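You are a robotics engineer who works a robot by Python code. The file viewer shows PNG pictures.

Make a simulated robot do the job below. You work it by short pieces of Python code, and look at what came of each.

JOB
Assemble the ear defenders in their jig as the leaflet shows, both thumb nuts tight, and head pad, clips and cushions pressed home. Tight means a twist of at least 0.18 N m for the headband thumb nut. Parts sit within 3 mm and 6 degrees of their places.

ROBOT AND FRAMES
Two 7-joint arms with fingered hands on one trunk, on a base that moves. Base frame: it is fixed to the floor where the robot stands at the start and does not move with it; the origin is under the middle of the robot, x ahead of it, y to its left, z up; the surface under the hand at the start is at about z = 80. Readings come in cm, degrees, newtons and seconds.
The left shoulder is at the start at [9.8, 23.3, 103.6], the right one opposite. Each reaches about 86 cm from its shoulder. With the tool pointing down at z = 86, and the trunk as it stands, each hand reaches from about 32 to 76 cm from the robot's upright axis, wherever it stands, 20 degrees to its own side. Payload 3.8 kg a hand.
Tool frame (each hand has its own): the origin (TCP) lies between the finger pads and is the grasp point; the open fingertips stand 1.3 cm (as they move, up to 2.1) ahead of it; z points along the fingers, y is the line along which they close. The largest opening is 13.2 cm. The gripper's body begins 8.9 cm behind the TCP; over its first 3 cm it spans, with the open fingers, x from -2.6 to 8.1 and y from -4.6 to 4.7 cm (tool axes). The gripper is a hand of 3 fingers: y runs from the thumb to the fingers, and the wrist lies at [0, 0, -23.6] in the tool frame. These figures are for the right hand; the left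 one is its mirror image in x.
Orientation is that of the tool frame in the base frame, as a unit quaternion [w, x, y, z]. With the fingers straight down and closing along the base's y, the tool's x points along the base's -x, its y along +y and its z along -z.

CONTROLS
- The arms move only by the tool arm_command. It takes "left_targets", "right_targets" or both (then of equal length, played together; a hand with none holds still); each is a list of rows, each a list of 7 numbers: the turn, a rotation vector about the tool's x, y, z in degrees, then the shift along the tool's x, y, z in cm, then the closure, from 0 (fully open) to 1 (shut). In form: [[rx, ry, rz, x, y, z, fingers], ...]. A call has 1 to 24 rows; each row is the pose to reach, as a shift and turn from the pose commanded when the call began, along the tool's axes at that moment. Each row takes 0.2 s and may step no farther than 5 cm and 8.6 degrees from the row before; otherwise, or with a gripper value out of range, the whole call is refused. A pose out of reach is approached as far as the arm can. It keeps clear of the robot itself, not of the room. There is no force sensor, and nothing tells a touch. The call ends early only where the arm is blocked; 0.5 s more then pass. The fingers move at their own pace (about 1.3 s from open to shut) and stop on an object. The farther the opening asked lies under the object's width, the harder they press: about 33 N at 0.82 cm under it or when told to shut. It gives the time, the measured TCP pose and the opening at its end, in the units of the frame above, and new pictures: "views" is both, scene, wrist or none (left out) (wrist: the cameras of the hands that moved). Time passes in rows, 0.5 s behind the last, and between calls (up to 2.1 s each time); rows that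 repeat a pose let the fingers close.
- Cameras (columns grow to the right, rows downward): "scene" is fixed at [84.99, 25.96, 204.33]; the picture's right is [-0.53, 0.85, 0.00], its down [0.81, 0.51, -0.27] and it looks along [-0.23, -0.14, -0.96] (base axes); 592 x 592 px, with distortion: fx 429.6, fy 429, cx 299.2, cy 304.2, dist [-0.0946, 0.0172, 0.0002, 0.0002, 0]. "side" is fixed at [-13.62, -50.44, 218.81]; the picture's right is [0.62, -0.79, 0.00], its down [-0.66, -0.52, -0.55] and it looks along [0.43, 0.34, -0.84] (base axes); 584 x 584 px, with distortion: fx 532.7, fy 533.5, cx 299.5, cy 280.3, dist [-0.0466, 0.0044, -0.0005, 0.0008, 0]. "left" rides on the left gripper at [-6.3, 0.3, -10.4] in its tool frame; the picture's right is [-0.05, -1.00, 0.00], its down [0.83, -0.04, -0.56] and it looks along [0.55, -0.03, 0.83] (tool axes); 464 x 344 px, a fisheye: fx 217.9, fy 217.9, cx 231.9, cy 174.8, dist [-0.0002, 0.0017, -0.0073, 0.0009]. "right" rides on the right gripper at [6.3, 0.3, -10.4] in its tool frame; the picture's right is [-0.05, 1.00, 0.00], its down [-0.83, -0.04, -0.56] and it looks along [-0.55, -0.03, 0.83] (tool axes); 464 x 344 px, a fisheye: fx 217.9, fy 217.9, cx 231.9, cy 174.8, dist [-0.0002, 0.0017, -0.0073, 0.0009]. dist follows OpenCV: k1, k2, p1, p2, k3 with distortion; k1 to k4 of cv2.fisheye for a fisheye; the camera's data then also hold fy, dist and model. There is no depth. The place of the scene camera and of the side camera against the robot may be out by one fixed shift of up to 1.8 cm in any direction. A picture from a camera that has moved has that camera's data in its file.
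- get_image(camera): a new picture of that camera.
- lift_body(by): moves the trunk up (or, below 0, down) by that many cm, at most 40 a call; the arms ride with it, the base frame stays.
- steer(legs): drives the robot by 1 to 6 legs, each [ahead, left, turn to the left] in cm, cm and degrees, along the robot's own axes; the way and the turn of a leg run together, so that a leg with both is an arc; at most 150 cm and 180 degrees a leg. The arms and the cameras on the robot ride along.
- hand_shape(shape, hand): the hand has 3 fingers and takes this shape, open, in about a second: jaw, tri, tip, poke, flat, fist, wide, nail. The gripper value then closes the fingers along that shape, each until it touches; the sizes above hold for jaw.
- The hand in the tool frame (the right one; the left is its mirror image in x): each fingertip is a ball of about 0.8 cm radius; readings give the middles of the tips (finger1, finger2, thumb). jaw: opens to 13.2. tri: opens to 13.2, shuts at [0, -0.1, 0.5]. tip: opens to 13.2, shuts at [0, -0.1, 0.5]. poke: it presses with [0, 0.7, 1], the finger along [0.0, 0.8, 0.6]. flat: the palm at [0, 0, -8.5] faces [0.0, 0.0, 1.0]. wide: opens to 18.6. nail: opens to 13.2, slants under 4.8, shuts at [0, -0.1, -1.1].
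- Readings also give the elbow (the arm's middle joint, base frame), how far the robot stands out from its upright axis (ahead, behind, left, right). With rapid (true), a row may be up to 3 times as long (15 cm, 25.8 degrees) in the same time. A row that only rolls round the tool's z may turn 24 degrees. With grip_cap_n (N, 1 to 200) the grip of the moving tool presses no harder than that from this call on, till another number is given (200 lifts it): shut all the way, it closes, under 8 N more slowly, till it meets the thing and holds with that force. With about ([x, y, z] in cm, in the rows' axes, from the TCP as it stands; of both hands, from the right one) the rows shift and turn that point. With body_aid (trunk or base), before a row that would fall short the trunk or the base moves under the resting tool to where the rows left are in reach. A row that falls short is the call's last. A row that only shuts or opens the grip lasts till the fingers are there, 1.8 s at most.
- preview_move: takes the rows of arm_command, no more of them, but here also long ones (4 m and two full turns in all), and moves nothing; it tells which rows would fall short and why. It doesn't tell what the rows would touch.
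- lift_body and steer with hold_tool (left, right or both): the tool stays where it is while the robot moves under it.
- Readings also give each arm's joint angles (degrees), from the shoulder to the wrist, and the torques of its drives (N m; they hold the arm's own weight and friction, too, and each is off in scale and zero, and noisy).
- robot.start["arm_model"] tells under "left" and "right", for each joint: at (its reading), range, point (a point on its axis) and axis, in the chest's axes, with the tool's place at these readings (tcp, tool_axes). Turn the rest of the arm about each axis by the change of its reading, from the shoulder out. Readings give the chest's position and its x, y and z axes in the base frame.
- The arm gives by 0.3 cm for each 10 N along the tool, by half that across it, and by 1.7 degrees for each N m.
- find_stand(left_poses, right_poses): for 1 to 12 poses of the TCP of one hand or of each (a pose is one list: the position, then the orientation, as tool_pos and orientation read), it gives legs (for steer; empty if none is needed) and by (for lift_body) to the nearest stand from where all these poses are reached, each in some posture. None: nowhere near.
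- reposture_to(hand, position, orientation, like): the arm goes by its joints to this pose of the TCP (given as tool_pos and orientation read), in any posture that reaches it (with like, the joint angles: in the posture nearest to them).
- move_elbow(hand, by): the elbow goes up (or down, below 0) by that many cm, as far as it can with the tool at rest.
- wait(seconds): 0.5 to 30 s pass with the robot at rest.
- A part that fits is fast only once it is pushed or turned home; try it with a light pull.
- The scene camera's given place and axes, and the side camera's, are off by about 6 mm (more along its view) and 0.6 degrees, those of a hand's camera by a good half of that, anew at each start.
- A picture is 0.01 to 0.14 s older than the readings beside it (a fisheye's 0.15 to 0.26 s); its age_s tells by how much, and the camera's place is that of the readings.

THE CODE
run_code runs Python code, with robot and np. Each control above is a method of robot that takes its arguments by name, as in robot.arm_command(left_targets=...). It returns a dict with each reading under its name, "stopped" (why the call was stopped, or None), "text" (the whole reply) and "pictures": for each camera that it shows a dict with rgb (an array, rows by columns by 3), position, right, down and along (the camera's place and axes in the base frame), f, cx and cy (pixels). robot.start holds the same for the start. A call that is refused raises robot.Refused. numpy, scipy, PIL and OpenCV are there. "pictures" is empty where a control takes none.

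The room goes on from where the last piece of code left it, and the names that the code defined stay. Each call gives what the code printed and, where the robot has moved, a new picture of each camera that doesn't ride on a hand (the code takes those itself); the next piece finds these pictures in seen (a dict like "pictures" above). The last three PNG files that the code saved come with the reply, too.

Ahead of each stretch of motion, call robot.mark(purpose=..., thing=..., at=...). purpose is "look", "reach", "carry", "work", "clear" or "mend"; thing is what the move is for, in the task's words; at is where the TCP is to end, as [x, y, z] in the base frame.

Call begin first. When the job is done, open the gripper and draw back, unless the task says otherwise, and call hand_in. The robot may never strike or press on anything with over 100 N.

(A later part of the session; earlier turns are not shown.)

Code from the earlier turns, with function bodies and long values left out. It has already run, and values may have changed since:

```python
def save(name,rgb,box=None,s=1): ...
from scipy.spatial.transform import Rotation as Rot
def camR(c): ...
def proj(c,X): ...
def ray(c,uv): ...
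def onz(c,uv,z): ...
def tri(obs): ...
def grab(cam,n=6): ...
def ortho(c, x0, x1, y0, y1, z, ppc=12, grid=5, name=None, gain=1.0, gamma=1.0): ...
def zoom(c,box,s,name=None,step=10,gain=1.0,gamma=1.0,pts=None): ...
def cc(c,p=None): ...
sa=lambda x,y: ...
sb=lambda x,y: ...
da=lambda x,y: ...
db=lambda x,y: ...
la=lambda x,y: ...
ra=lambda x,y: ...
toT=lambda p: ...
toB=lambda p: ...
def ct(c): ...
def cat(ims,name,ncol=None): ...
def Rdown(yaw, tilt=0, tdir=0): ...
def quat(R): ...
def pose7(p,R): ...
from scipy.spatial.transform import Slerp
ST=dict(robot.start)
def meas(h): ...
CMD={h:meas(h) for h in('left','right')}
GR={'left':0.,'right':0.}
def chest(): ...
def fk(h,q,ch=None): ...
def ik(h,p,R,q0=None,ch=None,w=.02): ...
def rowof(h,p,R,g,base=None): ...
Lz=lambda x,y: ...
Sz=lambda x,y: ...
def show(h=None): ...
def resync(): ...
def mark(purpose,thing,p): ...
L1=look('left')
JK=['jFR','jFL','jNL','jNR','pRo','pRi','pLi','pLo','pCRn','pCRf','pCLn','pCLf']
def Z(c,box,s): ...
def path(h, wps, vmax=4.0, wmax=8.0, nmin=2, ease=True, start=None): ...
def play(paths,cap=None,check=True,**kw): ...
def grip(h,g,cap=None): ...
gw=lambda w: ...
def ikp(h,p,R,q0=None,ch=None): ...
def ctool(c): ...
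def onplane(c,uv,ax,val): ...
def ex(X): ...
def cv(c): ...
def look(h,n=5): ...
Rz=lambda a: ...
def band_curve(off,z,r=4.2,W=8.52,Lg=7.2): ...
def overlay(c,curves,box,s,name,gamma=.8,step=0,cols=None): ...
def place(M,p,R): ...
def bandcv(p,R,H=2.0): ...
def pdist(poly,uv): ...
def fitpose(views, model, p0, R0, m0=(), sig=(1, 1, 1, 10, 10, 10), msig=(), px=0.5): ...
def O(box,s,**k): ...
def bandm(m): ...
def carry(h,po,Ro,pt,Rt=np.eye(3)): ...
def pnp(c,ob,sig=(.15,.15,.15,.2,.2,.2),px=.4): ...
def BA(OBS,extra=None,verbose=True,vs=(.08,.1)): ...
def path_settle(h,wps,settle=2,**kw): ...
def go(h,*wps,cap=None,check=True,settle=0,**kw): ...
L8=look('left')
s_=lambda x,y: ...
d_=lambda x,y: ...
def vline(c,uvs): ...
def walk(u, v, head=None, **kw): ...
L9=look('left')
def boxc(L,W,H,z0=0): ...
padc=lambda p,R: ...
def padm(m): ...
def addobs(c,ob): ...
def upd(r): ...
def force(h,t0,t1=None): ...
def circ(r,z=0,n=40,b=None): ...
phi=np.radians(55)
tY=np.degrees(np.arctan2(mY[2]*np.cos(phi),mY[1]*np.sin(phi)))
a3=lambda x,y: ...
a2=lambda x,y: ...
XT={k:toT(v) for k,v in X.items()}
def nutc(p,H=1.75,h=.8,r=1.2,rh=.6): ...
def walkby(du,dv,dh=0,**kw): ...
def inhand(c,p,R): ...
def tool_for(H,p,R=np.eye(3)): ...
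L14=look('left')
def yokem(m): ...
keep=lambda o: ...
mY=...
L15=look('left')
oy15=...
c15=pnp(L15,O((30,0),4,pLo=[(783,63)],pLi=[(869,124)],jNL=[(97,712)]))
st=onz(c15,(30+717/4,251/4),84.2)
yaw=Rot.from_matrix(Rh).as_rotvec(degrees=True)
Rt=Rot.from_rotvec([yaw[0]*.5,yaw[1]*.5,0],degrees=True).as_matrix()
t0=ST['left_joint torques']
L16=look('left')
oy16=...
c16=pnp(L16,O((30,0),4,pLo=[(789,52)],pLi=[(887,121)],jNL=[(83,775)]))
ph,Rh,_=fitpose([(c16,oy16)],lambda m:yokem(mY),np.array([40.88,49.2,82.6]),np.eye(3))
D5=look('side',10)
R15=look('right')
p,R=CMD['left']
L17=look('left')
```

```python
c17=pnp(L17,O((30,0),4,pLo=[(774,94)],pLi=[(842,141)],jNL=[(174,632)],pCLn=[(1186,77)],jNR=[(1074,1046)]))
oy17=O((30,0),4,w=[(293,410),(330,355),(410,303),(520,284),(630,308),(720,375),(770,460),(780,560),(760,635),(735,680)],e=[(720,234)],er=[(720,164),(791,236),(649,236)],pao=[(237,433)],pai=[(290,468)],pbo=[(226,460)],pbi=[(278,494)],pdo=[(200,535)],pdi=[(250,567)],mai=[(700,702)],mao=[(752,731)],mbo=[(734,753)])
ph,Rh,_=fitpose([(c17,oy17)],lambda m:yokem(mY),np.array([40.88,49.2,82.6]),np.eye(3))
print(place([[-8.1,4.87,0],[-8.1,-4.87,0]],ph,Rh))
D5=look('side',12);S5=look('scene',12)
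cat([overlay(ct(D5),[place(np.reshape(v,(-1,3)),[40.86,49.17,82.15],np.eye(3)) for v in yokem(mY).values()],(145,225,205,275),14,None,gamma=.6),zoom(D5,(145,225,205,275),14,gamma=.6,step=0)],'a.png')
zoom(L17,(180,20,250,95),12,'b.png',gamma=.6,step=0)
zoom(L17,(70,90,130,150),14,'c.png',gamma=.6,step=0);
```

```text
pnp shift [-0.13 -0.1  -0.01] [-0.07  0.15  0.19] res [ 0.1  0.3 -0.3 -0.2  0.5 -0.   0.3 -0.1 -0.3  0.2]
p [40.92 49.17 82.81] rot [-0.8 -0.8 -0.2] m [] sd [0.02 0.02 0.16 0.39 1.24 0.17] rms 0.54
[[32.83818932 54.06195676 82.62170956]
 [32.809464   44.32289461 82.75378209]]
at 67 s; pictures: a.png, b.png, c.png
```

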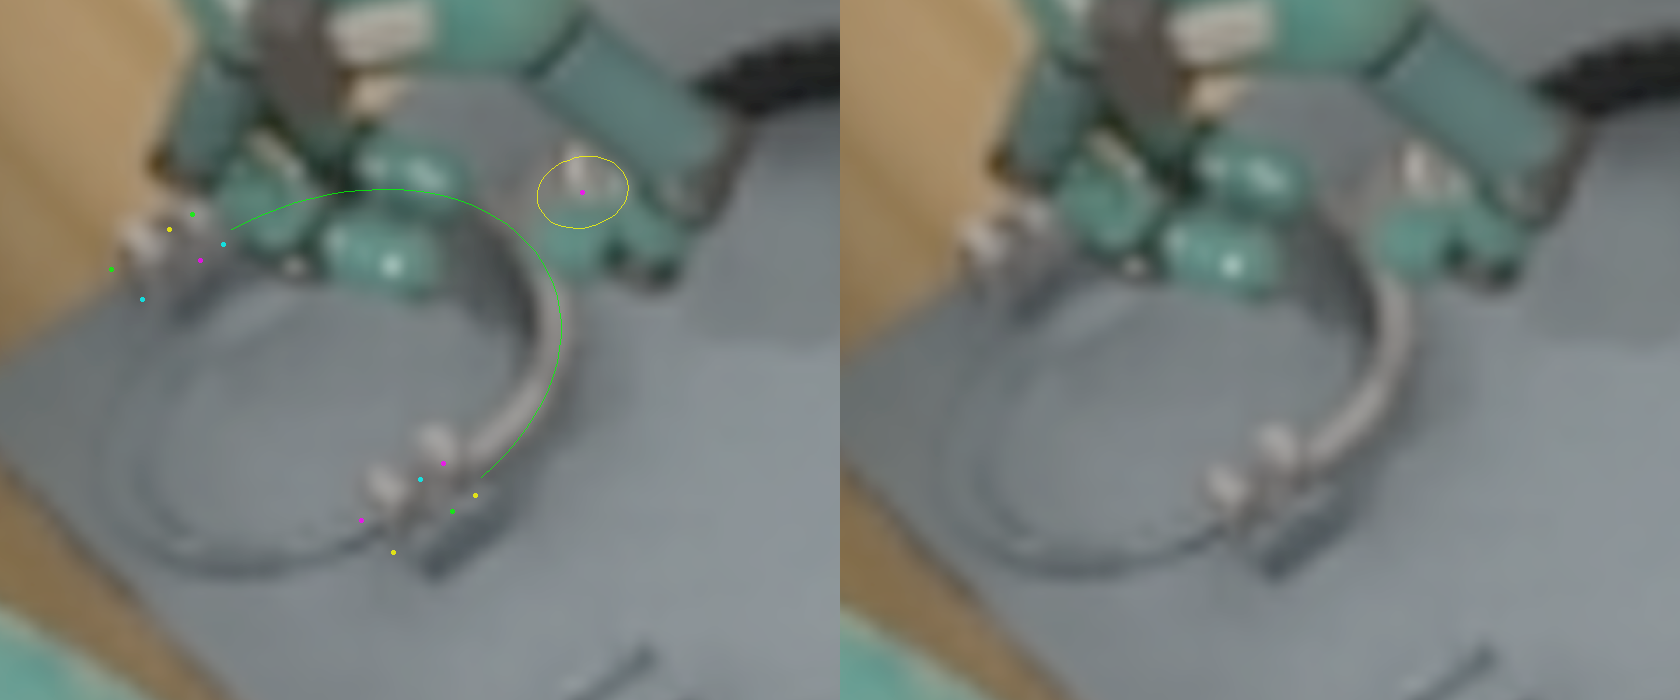

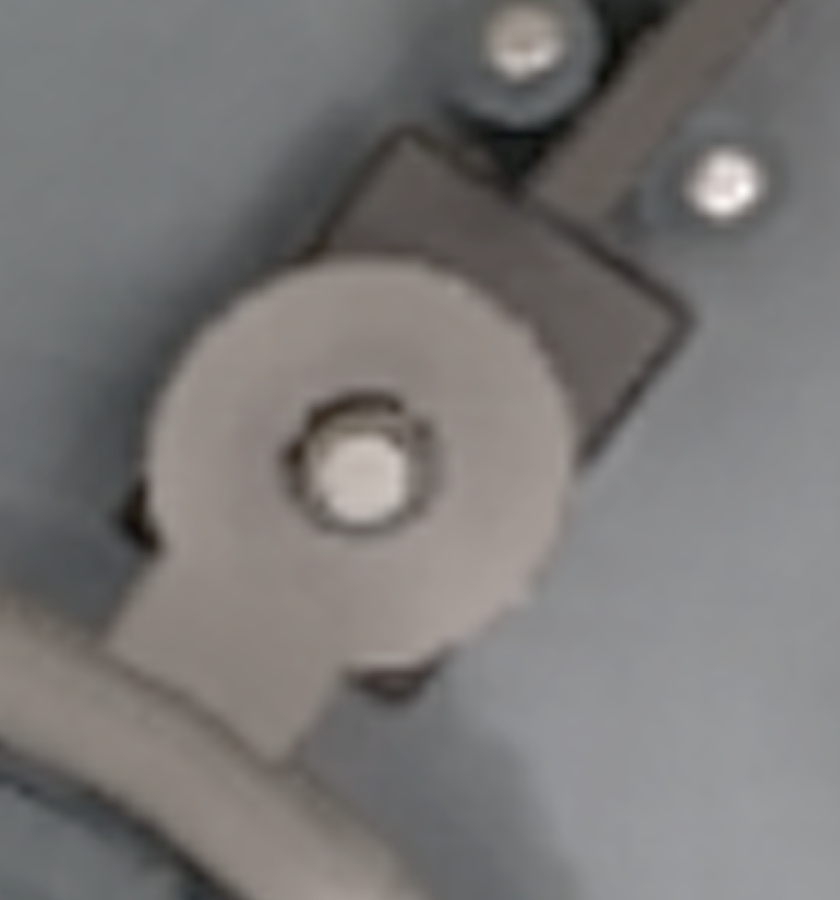

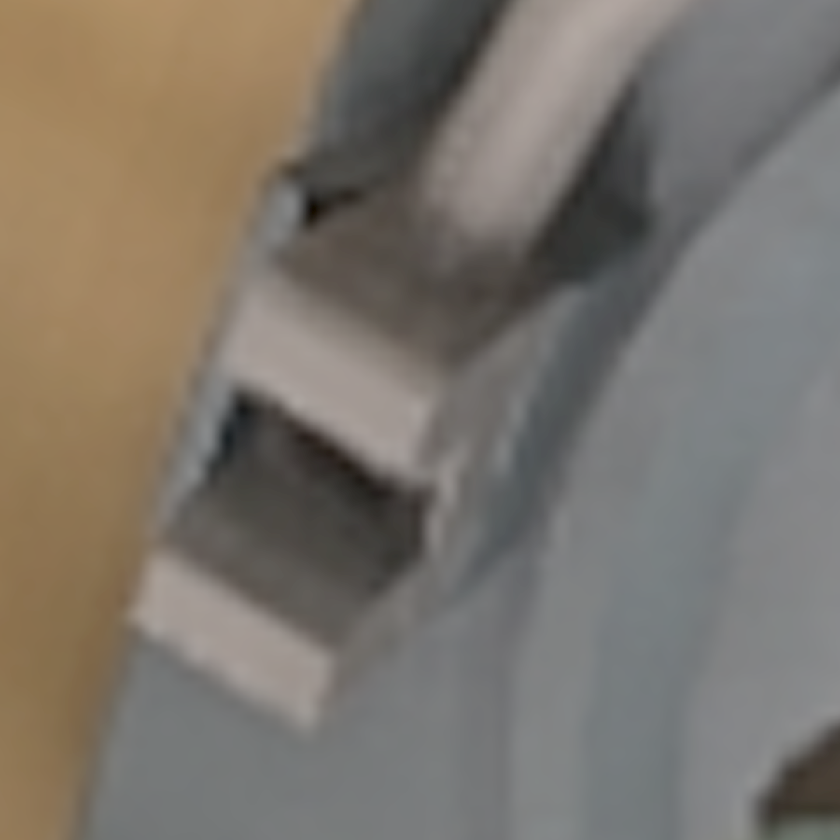

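```python
pY2=np.array([61.48,33.67,80.1]);hY2=90.
gY=np.array([-mY[0]+mY[1]*np.cos(phi),mY[2]*np.sin(phi),0])
RYR=Rdown(hY2-tY); g=pY2+Rz(hY2)@gY; print(g)
ikp('left',[g[0],g[1],85],RYR)
mark('reach','right yoke',[g[0],g[1],79.7])
go('left',((46,38,90),Rdown(45)),([g[0]-.5,g[1]+.3,87],RYR,gw(1.8)),([g[0],g[1],84.5],RYR,None,1.5),settle=2)
L18=look('left')
overlay(cv(L18),[place(np.reshape(v,(-1,3)),pY2,Rz(hY2)) for v in yokem(mY).values()]+[XT[k] for k in JK],(0,0,464,344),3,'a.png',gamma=.7);
```

```text
[57.48765646 29.63254593 80.1       ]
ik [103.  34. -81.  76. -89.  81.  24.] 0.0 elbow [ 39.  52. 113.] wrist [ 57.  30. 109.]
left p [57.58 29.68 84.52] dev [0.09 0.05 0.02] [ 0.1 -0.2  0.1] w 1.87 elb [ 39.  52. 113.] q [103.3, 33.5, -82.2, 75.8, -89.4, 80.4, 24.0]
at 70 s; pictures: scene, side, a.png
```

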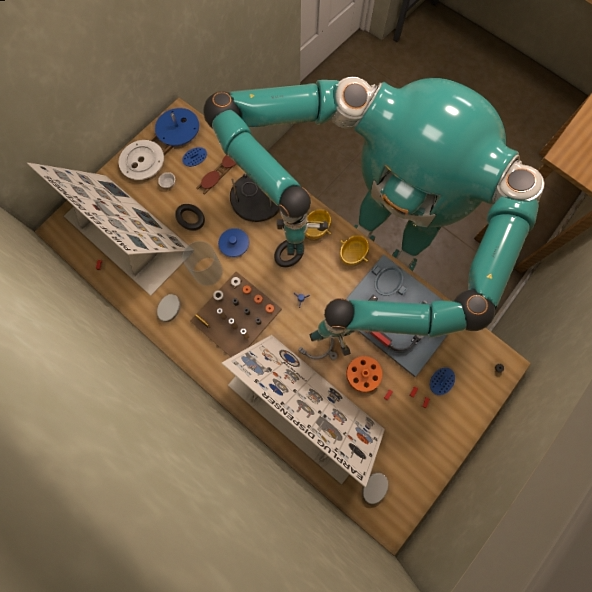

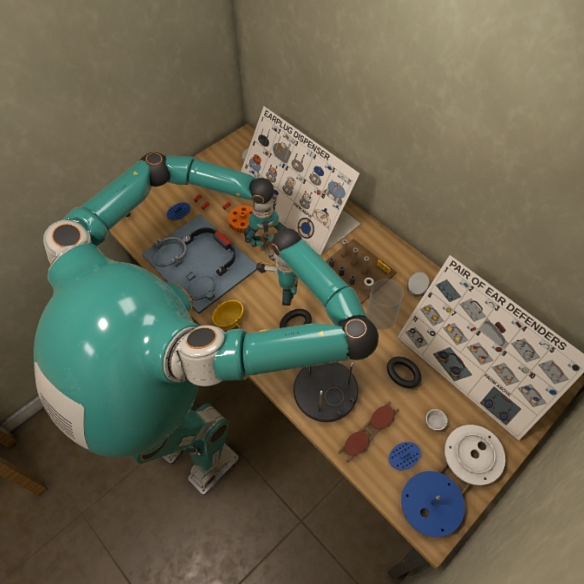

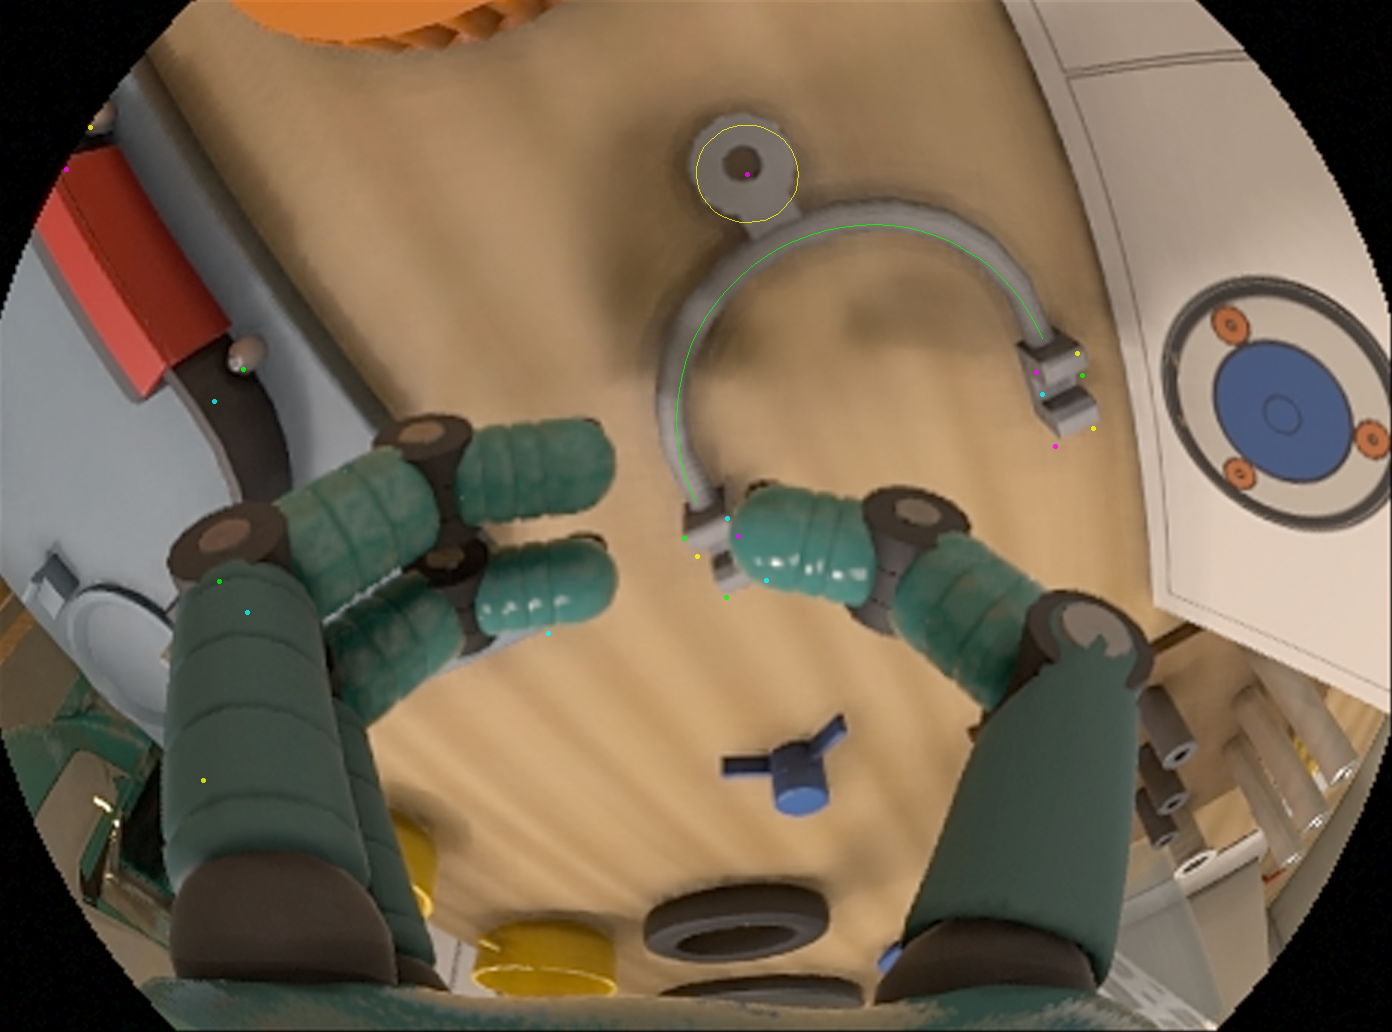

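```python
mY[5]=1.09; mY[11]=1.5
oy18=O((0,0),3,w=[(697,495),(672,440),(673,370),(705,295),(770,237),(870,211),(960,230),(1015,280),(1043,330)],e=[(742,163)],er=[(742,112),(796,165),(689,165)])
p2,R2_,_=fitpose([(cv(L18),oy18)],lambda m:yokem(mY),pY2,Rz(90),sig=(1,1,.05,.2,.2,5))
h2=np.degrees(np.arctan2(R2_[1,0],R2_[0,0]))
def rel(c,p): return np.asarray(p)-c['tool'][0]+c['cmd'][0]
RYR=Rdown(h2-tY); g=rel(L18,p2+Rz(h2)@gY)-.05*RYR[:,1]; print(g,L18['tool'][0],L18['cmd'][0])
t0=ST['left_joint torques']
go('left',([g[0],g[1],81],RYR,None,2),([g[0],g[1],79.66],RYR,None,.5),settle=1)
print(force('left',t0).round(1))
L19=look('left')
zoom(L19,(130,0,464,260),3.6,'a.png',gamma=.7);
```

```text
p [61.52 33.98 80.14] rot [-0.1 -0.   0.1] m [] sd [0.02 0.03 0.06 0.21 0.21 0.41] rms 0.84
[57.5763414  29.89451318 80.31677286] [57.48424594 29.6466729  84.32044472] [57.48765646 29.63254593 84.5       ]
left p [57.54 29.98 79.7 ] dev [-0.03  0.09  0.04] [ 0.1 -0.2  0.2] w 1.92 elb [ 39.  52. 111.] q [99.4, 31.6, -84.0, 73.3, -92.3, 76.4, 22.9]
[0.3 0.5 2.1]
at 71 s; pictures: scene, side, a.png
```

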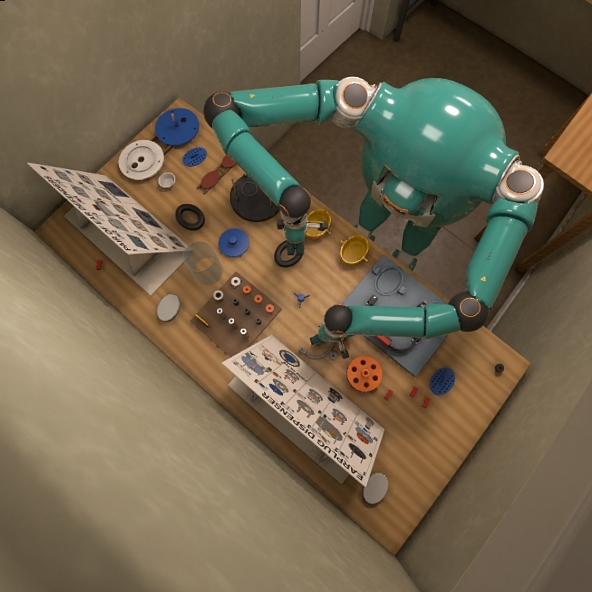

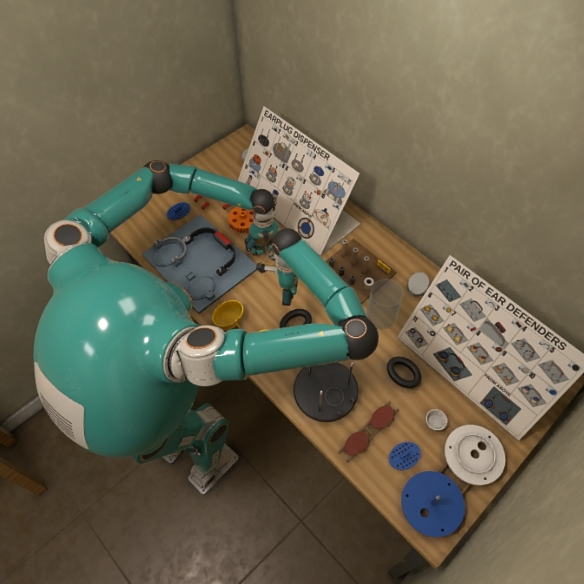

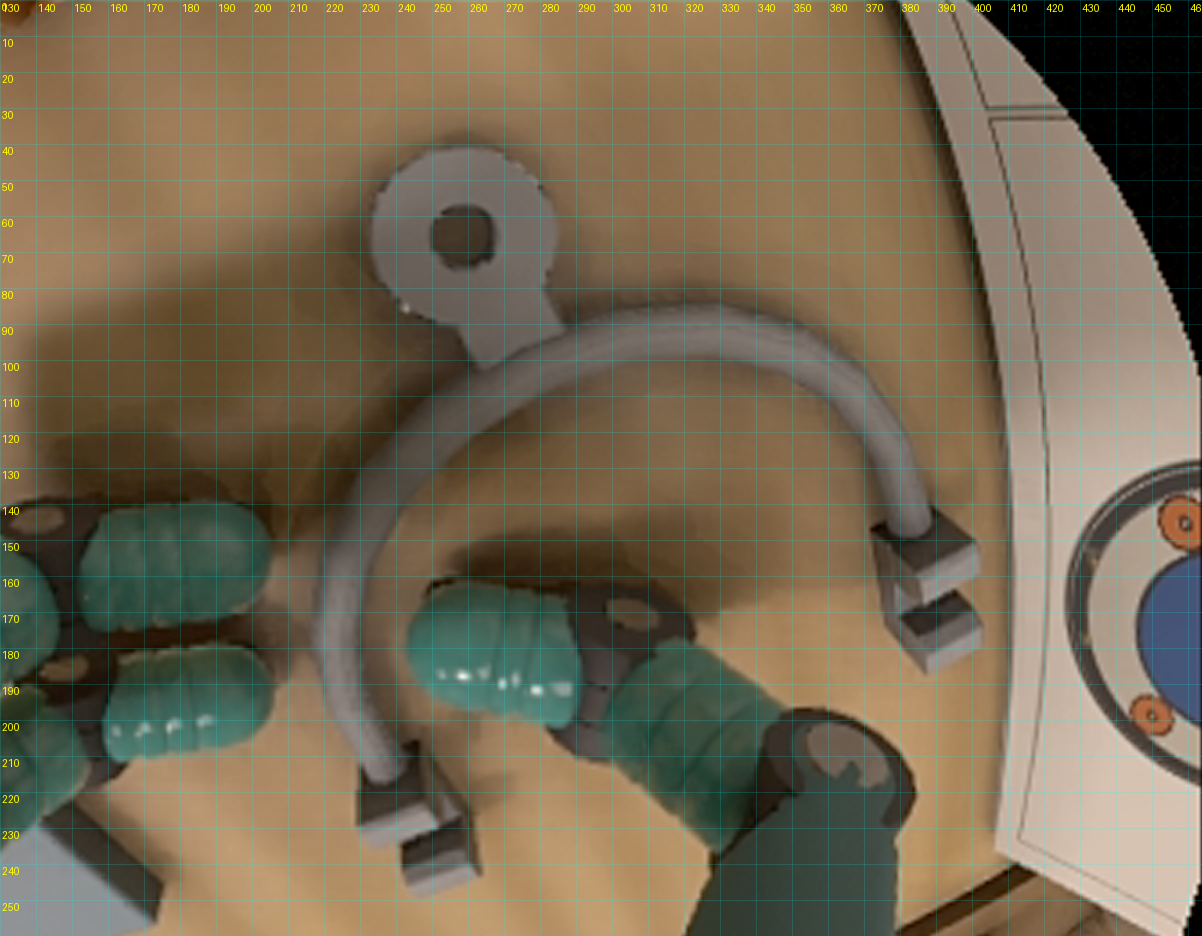

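```python
c19=cv(L19); zt=c19['tool'][0][2]+.36
for a,b in (((872,530),(919,577)),((937,508),(980,545))):
    B=onz(c19,(130+a[0]/3.6,a[1]/3.6),zt); print([(h,np.linalg.norm(onz(c19,(130+b[0]/3.6,b[1]/3.6),zt+h)[:2]-B[:2]).round(2)) for h in(1.0,1.2,1.4,1.6,1.8)])
oy19=O((130,0),3.6,w=[(380,770),(345,690),(338,600),(370,495),(450,415),(570,350),(690,328),(800,352),(870,410),(908,510)],e=[(464,236)],er=[(464,146),(558,236),(370,236)],mai=[(919,577)],mao=[(980,545)],mbi=[(923,601)],mbo=[(981,573)],mdi=[(927,674)],mdo=[(984,645)],pao=[(357,826)],pai=[(427,804)],pbo=[(371,848)],pbi=[(440,825)],pdo=[(414,897)],pdi=[(481,876)])
p19,R19,mY=fitpose([(c19,oy19)],yokem,np.r_[p2[:2],zt],Rz(90),mY,(1,1,.02,.1,.1,5),[.3,.3,.3,.02,.02,.2]+[.5]*5+[.03])
grip('left',1,cap=6)
mark('carry','right yoke',[36.9,36.1,81.9])
H0=inhand(L19,p19,R19)
p,R=tool_for(H0,[40.78,32.17,84.9]); ikp('left',p,R)
p0,R0_=CMD['left']
Rm=Slerp([0,1],Rot.from_matrix([R0_,R]))(.5).as_matrix()
go('left',(p0+[0,0,1.6],R0_,1,.8),(p0+[-1,0,6],R0_,1,2.5),((47,32,88),Rm),(p+[.4,-.2,2],R),(p,R,1,1.2),settle=2)
L20=look('left')
zoom(L20,(130,0,464,260),4,'a.png',gamma=.65);
```

```text
[(1.0, np.float64(0.53)), (1.2, np.float64(0.3)), (1.4, np.float64(0.08)), (1.6, np.float64(0.15)), (1.8, np.float64(0.37))]
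[(1.0, np.float64(0.33)), (1.2, np.float64(0.08)), (1.4, np.float64(0.16)), (1.6, np.float64(0.4)), (1.8, np.float64(0.64))]
p [61.54 33.72 79.98] rot [-0.  -0.   0.3] m [7.34 5.57 5.04 0.37 0.49 1.09 6.83 7.35 8.93 4.17 5.4  1.5 ] sd [0.01 0.02 0.02 0.1  0.09 0.1  0.26 0.26 0.09 0.02 0.02 0.02 0.04 0.05
 0.06 0.02 0.03 0.03] rms 0.97
left p [57.49 29.99 79.74] dev [-0.08  0.1   0.08] [ 0.1 -0.2  0.2] w 0.88 elb [ 39.  52. 111.] q [99.4, 31.6, -84.0, 73.3, -92.3, 76.5, 22.9]
  tips [[-1.17, 1.21, -1.11], [1.23, 1.22, -1.1], [-0.04, -1.27, -1.2]]
ik [101.  59. -87. 131. -97.  75. -36.] 0.0 elbow [ 32.  65. 116.] wrist [ 37.  36. 108.]
left p [36.8  36.25 84.49] dev [-0.07  0.05 -0.05] [-0.2  0.1  0.1] w 0.11 elb [ 32.  65. 115.] q [99.0, 58.8, -85.3, 131.1, -97.7, 77.1, -35.8]
at 76 s; pictures: scene, side, a.png
```

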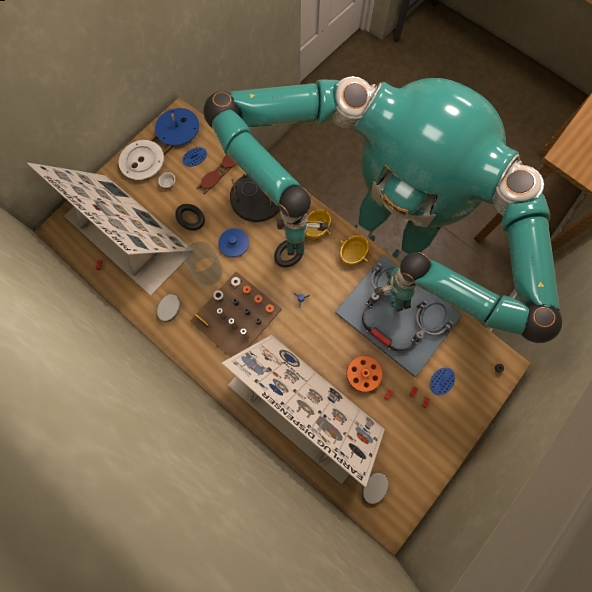

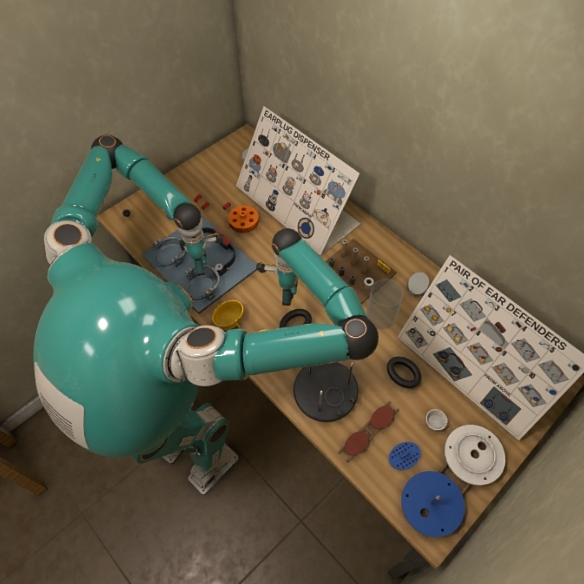

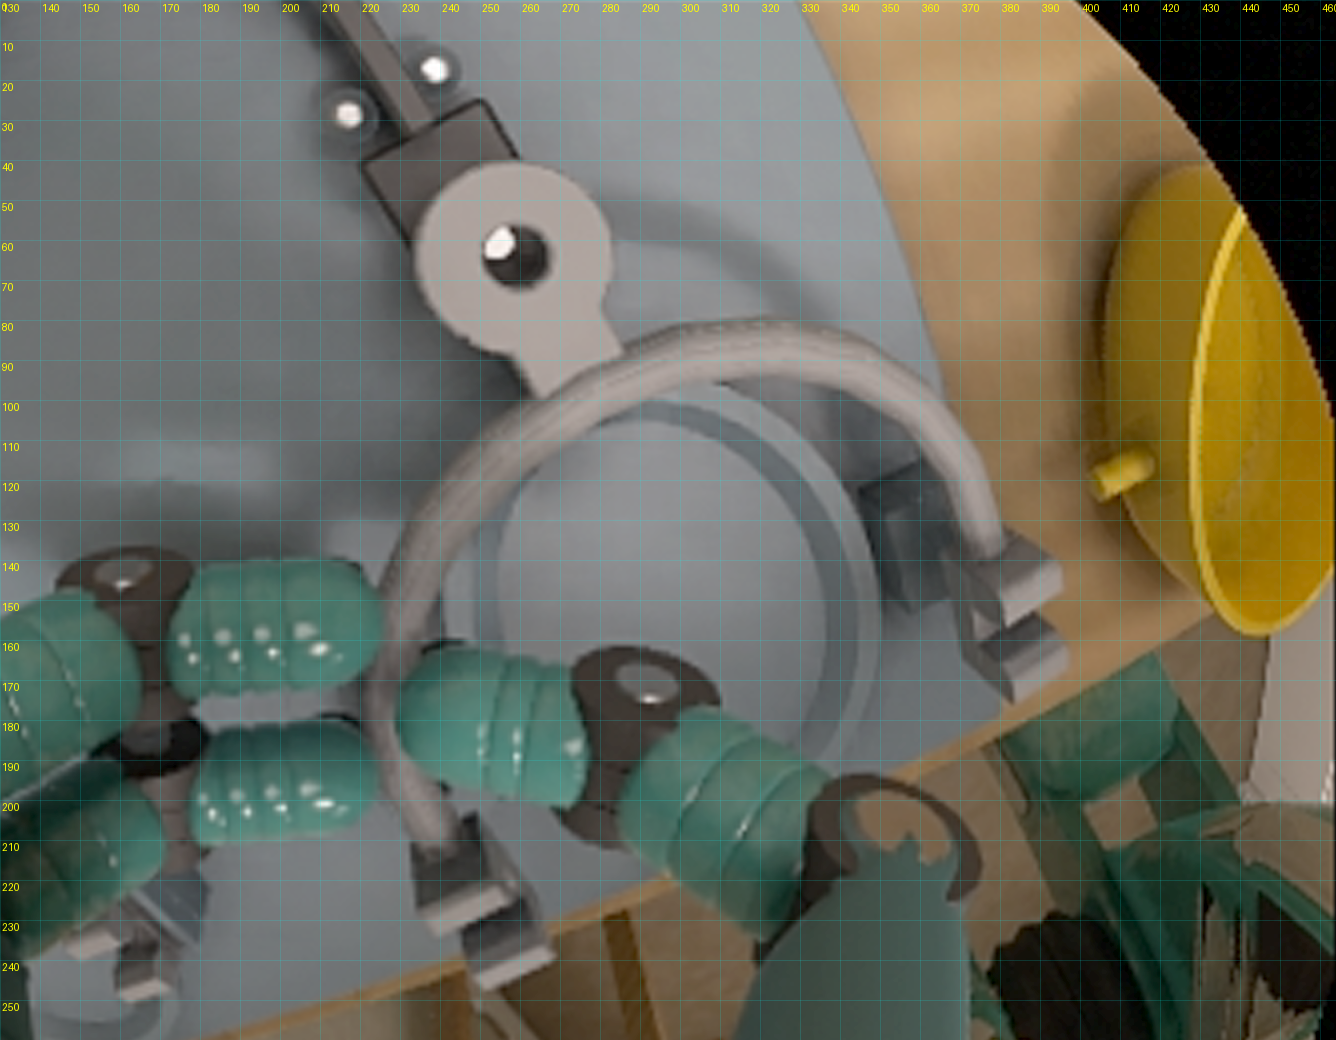

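```python
oy20=O((130,0),4,w=[(435,835),(400,760),(403,640),(440,520),(520,435),(630,378),(760,346),(870,378),(945,450),(982,540)],e=[(516,258)],er=[(516,160),(612,258),(415,258)],mai=[(1000,592)],mao=[(1060,563)],mbi=[(1005,619)],mbo=[(1064,589)],mdi=[(1014,701)],mdo=[(1070,671)],pao=[(418,910)],pai=[(495,883)],pbo=[(436,935)],pbi=[(512,906)],pdo=[(485,991)],pdi=[(556,964)])
c20=pnp(L20,O((130,0),4,pRi=[(348,114)],pRo=[(434,69)],jNR=[(1022,693)])[:2])
ph,Rh,_=fitpose([(c20,oy20)],lambda m:yokem(mY),np.array([40.78,32.17,84.9]),np.eye(3))
st=onz(c20,(130+496/4,239/4),84.15); print('stud',st.round(2))
p,R=carry('left',ph,Rh,[st[0],st[1],84.3])
go('left',(p,R,1,.4),settle=2,wmax=3)
L21=look('left')
zoom(L21,(130,0,464,260),4,'a.png',gamma=.65);
```

```text
pnp shift [-0.16 -0.06 -0.04] [-0.04  0.05  0.01] res [ 0.2  0.2 -0.2 -0.2]
p [40.67 32.08 84.11] rot [5.5 0.7 1. ] m [] sd [0.03 0.02 0.12 0.27 0.89 0.18] rms 1.08
stud [40.94 32.12 84.15]
left p [37.23 36.38 84.17] dev [ 0.03  0.06 -0.12] [-0.1 -0.  -0. ] w 0.11 elb [ 30.  67. 115.] q [95.8, 63.4, -83.9, 131.9, -98.6, 71.4, -40.9]
at 77 s; pictures: scene, side, a.png
```

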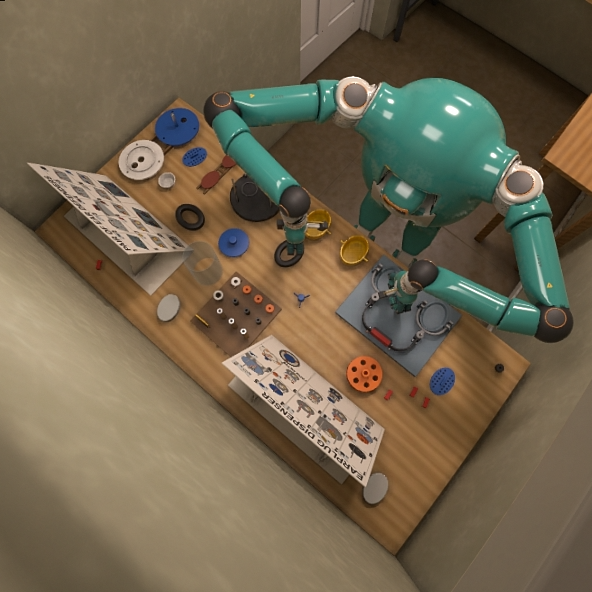

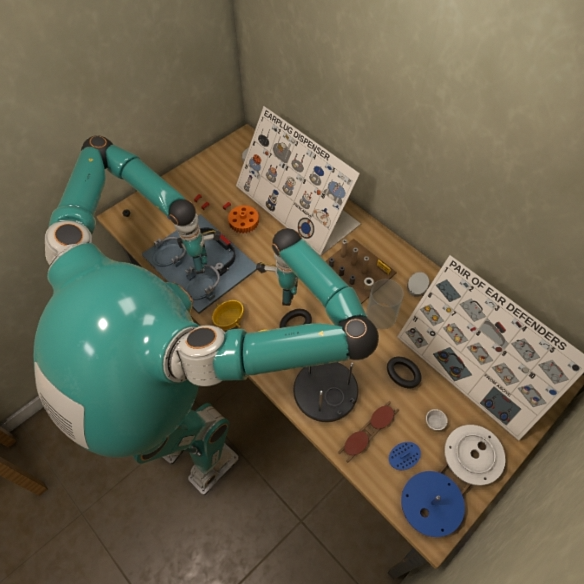

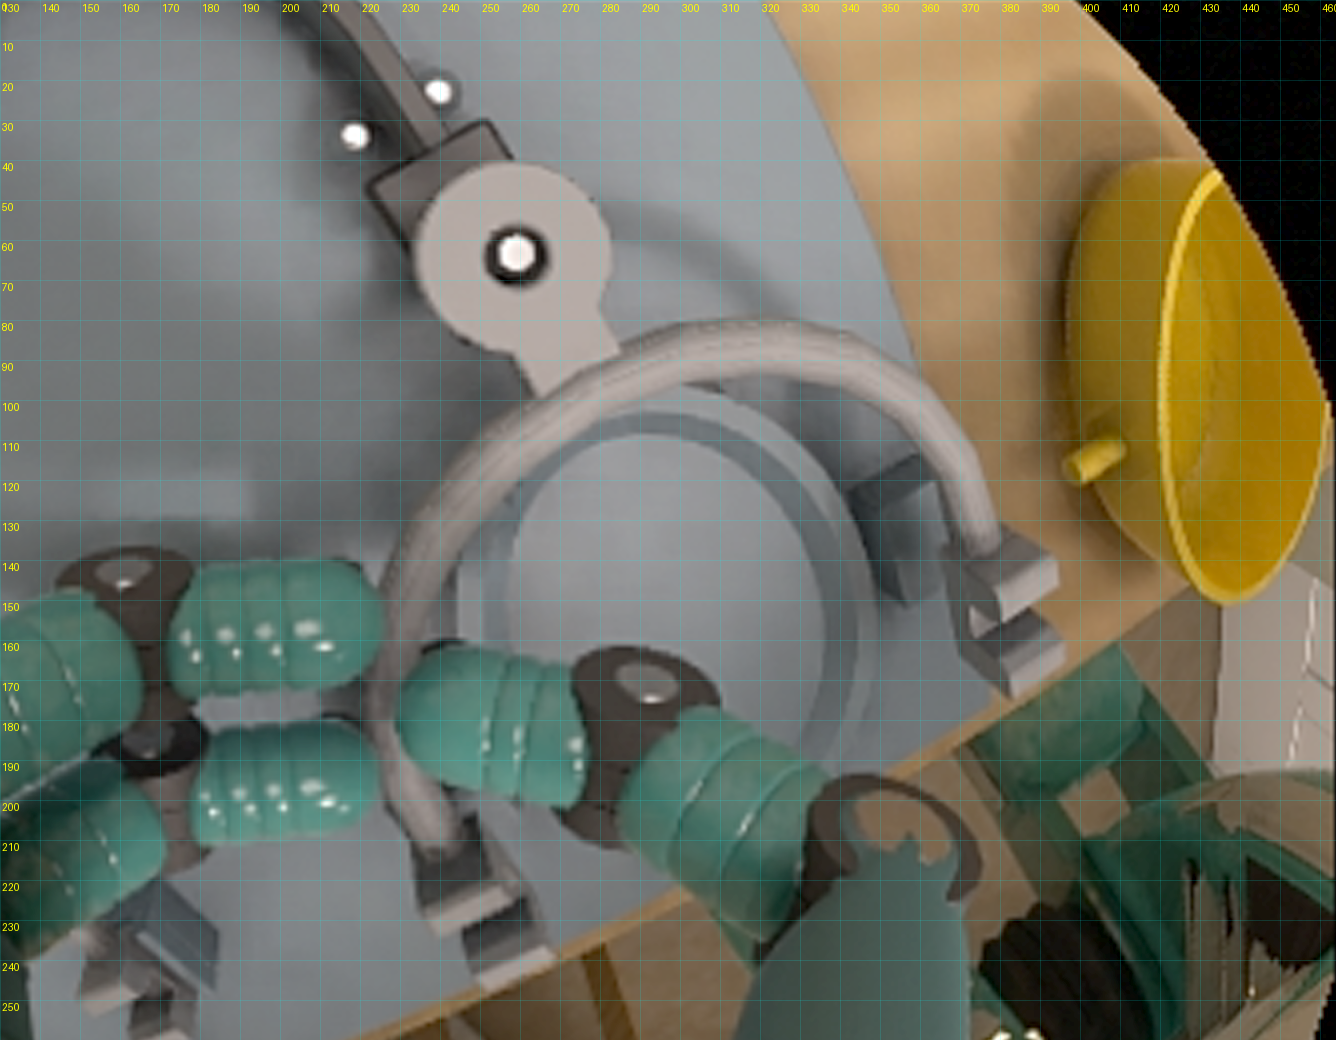

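```python
p,R=CMD['left'];t0=ST['left_joint torques']
go('left',(p+[0,0,-2.1],R,1,.6),settle=1)
print(force('left',t0).round(1))
L22=look('left')
mark('clear','right yoke',(37.2,36.3,88))
grip('left',gw(1.9))
p,R=CMD['left']
go('left',(p+[0,0,2],R,None,1.2),((37,41,91),Rdown(-30),None,3),settle=2)
L23=look('left')
zoom(L22,(130,0,464,260),3,'b.png',gamma=.65);
overlay(cv(L23),[place(np.reshape(v,(-1,3)),[40.88,y,82.15],np.eye(3)) for y in(32.15,49.17) for v in yokem(mY).values()]+[XT[k] for k in JK],(0,0,464,344),3,'a.png',gamma=.7);
```

```text
left p [37.17 36.28 82.28] dev [-0.03 -0.04  0.09] [-0.1 -0.  -0. ] w 0.1 elb [ 30.  67. 113.] q [93.5, 62.1, -85.2, 130.8, -101.8, 70.4, -40.7]
[-0.3  0.5  2.8]
left p [37.29 36.26 82.1 ] dev [ 0.09 -0.06 -0.09] [-0.1 -0.  -0. ] w 1.79 elb [ 30.  67. 113.] q [93.5, 62.0, -85.2, 130.7, -101.9, 70.4, -40.7]
  tips [[-1.21, 1.75, -1.08], [1.17, 1.76, -1.06], [-0.02, -1.85, -1.23]]
left p [36.99 40.94 90.87] dev [-0.01 -0.06 -0.13] [-0.2  0.2  0.1] w 1.84 elb [ 28.  69. 120.] q [104.7, 71.7, -80.5, 134.0, -85.8, 80.1, -43.2]
at 82 s; pictures: scene, side, b.png, a.png
```

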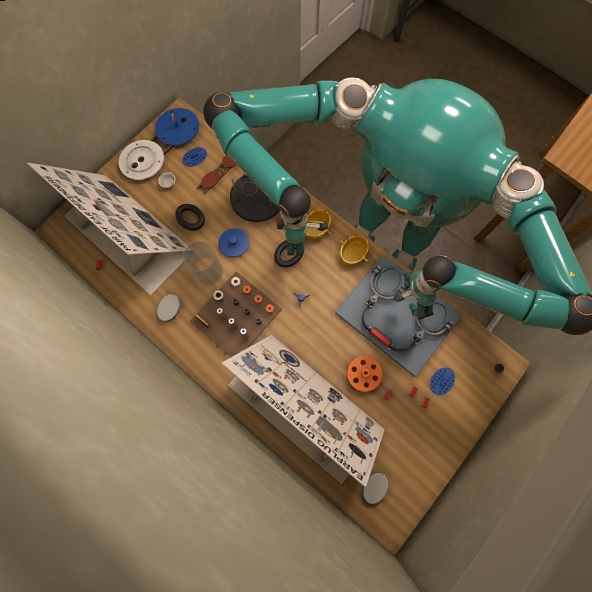

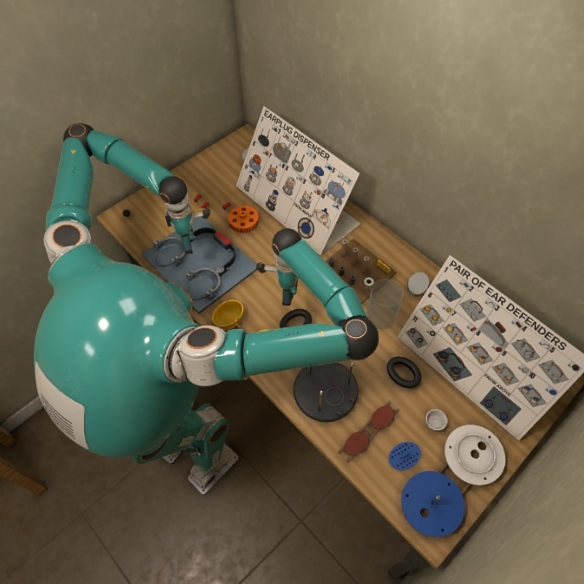

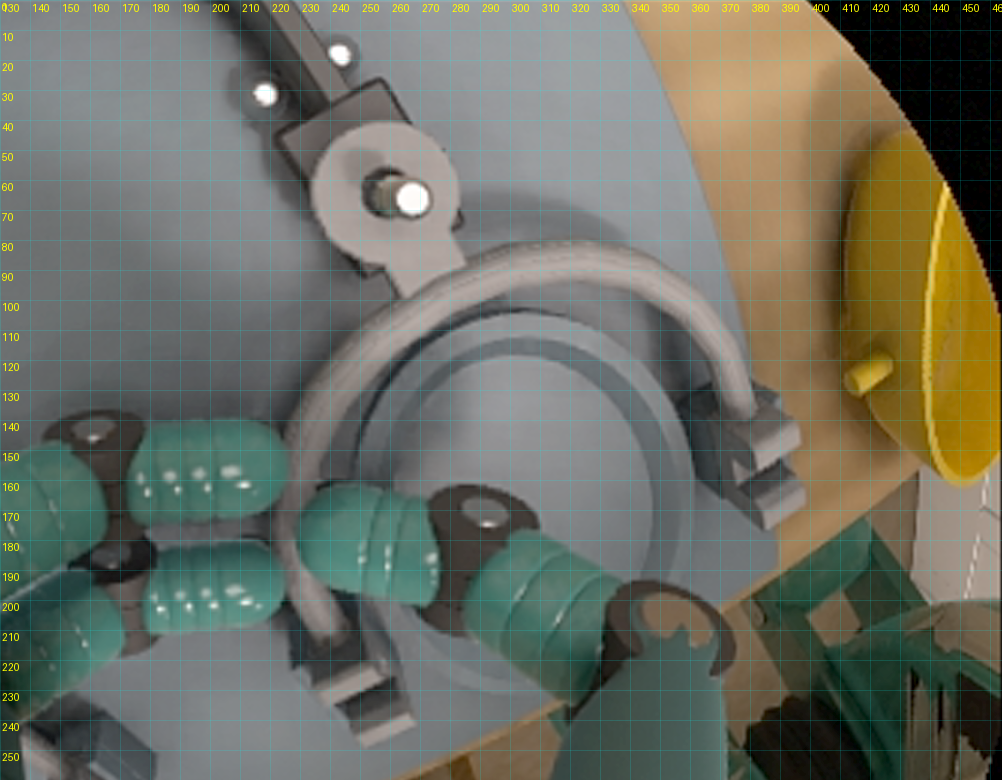

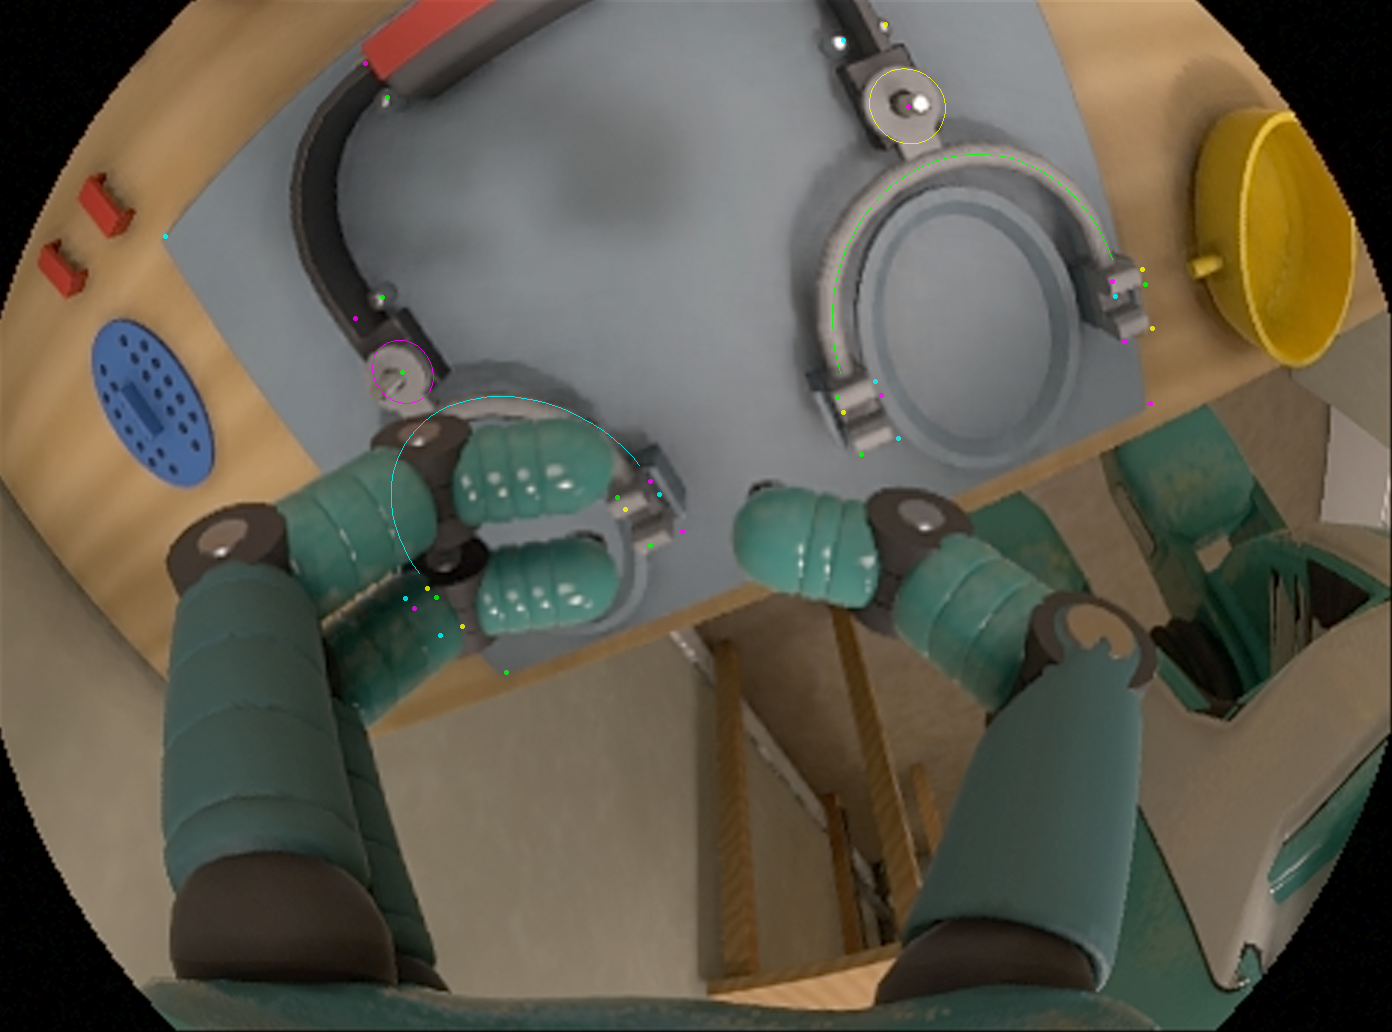

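```python
q=ST['left_joint angles']
for pp_,y in [((36,55,91),30),((34,68,89),90),((33.1,73.4,86),150),((33.1,73.4,82),150)]: q=ikp('left',pp_,Rdown(y),q)
q=ST['right_joint angles']
for pp_,y in [((44,15,92),20),((42,28,90),100),((40.9,32.1,87),150)]: q=ikp('right',pp_,Rdown(y),q)
c23=pnp(L23,O((0,0),3,pRi=[(840,43)],pRo=[(884,26)],pCLn=[(386,101)],pLi=[(378,300)],jFL=[(163,238)],jNR=[(1146,404)]))
c22=pnp(L22,O((130,0),3,pRi=[(265,94)],pRo=[(340,55)],jNR=[(779,563)]))
print(tri([(c23,np.array((919,103))/3),(c22,np.array((130+412/3,199/3))),(c20,np.array((130+496/4,239/4)))]))
print(tri([(c23,np.array((902,103))/3),(c22,np.array((130+386/3,192/3)))]))
```

```text
ik [100.  97. -84. 132. -83.  76. -12.] 0.0 elbow [ 15.  75. 122.] wrist [ 36.  55. 115.]
ik [ 95. 111. -89. 121. -82.  70.  21.] 0.0 elbow [  7.  75. 123.] wrist [ 34.  68. 113.]
ik [ 90. 112. -93. 113. -81.  64.  70.] 0.0 elbow [  6.  75. 122.] wrist [ 33.  73. 110.]
ik [ 87. 109. -96. 112. -83.  57.  72.] 0.0 elbow [  8.  76. 121.] wrist [ 33.  73. 106.]
ik [100.  58. -70. 123.  93. -90. -15.] 0.0 elbow [ 44. -15. 116.] wrist [ 44.  15. 116.]
ik [105.  34. -74. 108.  90. -89. -86.] 0.0 elbow [ 46.  -2. 114.] wrist [ 42.  28. 114.]
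ik [ 105.   26.  -77.  101.   87.  -86. -135.] 0.0 elbow [ 46.   3. 113.] wrist [ 41.  32. 111.]
pnp shift [ 0.06 -0.05  0.02] [-0.01  0.21  0.07] res [ 0.  -0.1 -0.8  0.3 -0.3 -0.5  0.8 -0.2  0.   0.2  0.4  0.3]
pnp shift [-0.06 -0.1   0.02] [-0.01  0.02  0.04] res [ 0.3  0.2 -0.2 -0.3 -0.   0.1]
(array([40.95128353, 32.10873792, 83.93954561]), [array([0.3, 0.5]), array([-0.3, -0.2]), array([-0.3, -0.6])])
(array([41.03817768, 32.14923658, 82.61870567]), [array([0.1, 0.1]), array([-0.1, -0.1])])
at 82 s; pictures: none, as the robot has not moved
```

```python
mark('reach','thumb nut',(33.1,73.4,81.9))
r=upd(robot.move_elbow(hand='left',by=10)); show('left')
r=upd(robot.hand_shape(shape='jaw',hand='left')); GR['left']=0.; show('left'); print(ST['stands out'])
q=ST['left_joint angles']
for pp_,y in [((36,55,91),30),((34,68,89),90),((33.1,73.4,86),150),((33.1,73.4,82),150),((40.9,49.2,86),185)]: q=ikp('left',pp_,Rdown(y),q)
```

```text
left p [36.98 41.14 90.88] dev [-0.02  0.14 -0.12] [-0.2  0.2  0.1] w 1.84 elb [ 27.  65. 129.] q [132.4, 68.6, -115.0, 133.4, -80.6, 59.8, -45.8]
left p [37.   41.11 90.87] dev [ 0.    0.11 -0.13] [-0.2  0.2  0.1] w 12.54 elb [ 27.  65. 129.] q [132.3, 68.6, -115.0, 133.4, -80.6, 59.9, -45.8]
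[45.2, 28.0, 49.3, 53.9]
ik [ 132.   95. -122.  131.  -83.   66.  -12.] 0.0 elbow [ 15.  73. 126.] wrist [ 36.  55. 115.]
ik [ 129.  111. -126.  120.  -84.   69.   21.] 0.0 elbow [  7.  75. 123.] wrist [ 34.  68. 113.]
ik [ 125.  112. -129.  112.  -84.   64.   70.] 0.0 elbow [  6.  75. 123.] wrist [ 33.  73. 110.]
ik [ 120.  107. -133.  110.  -84.   55.   71.] 0.0 elbow [  9.  75. 123.] wrist [ 33.  73. 106.]
ik [ 127.   75. -124.  124.  -84.   55.  152.] 0.0 elbow [ 25.  68. 127.] wrist [ 41.  49. 110.]
at 84 s; pictures: scene, side
```

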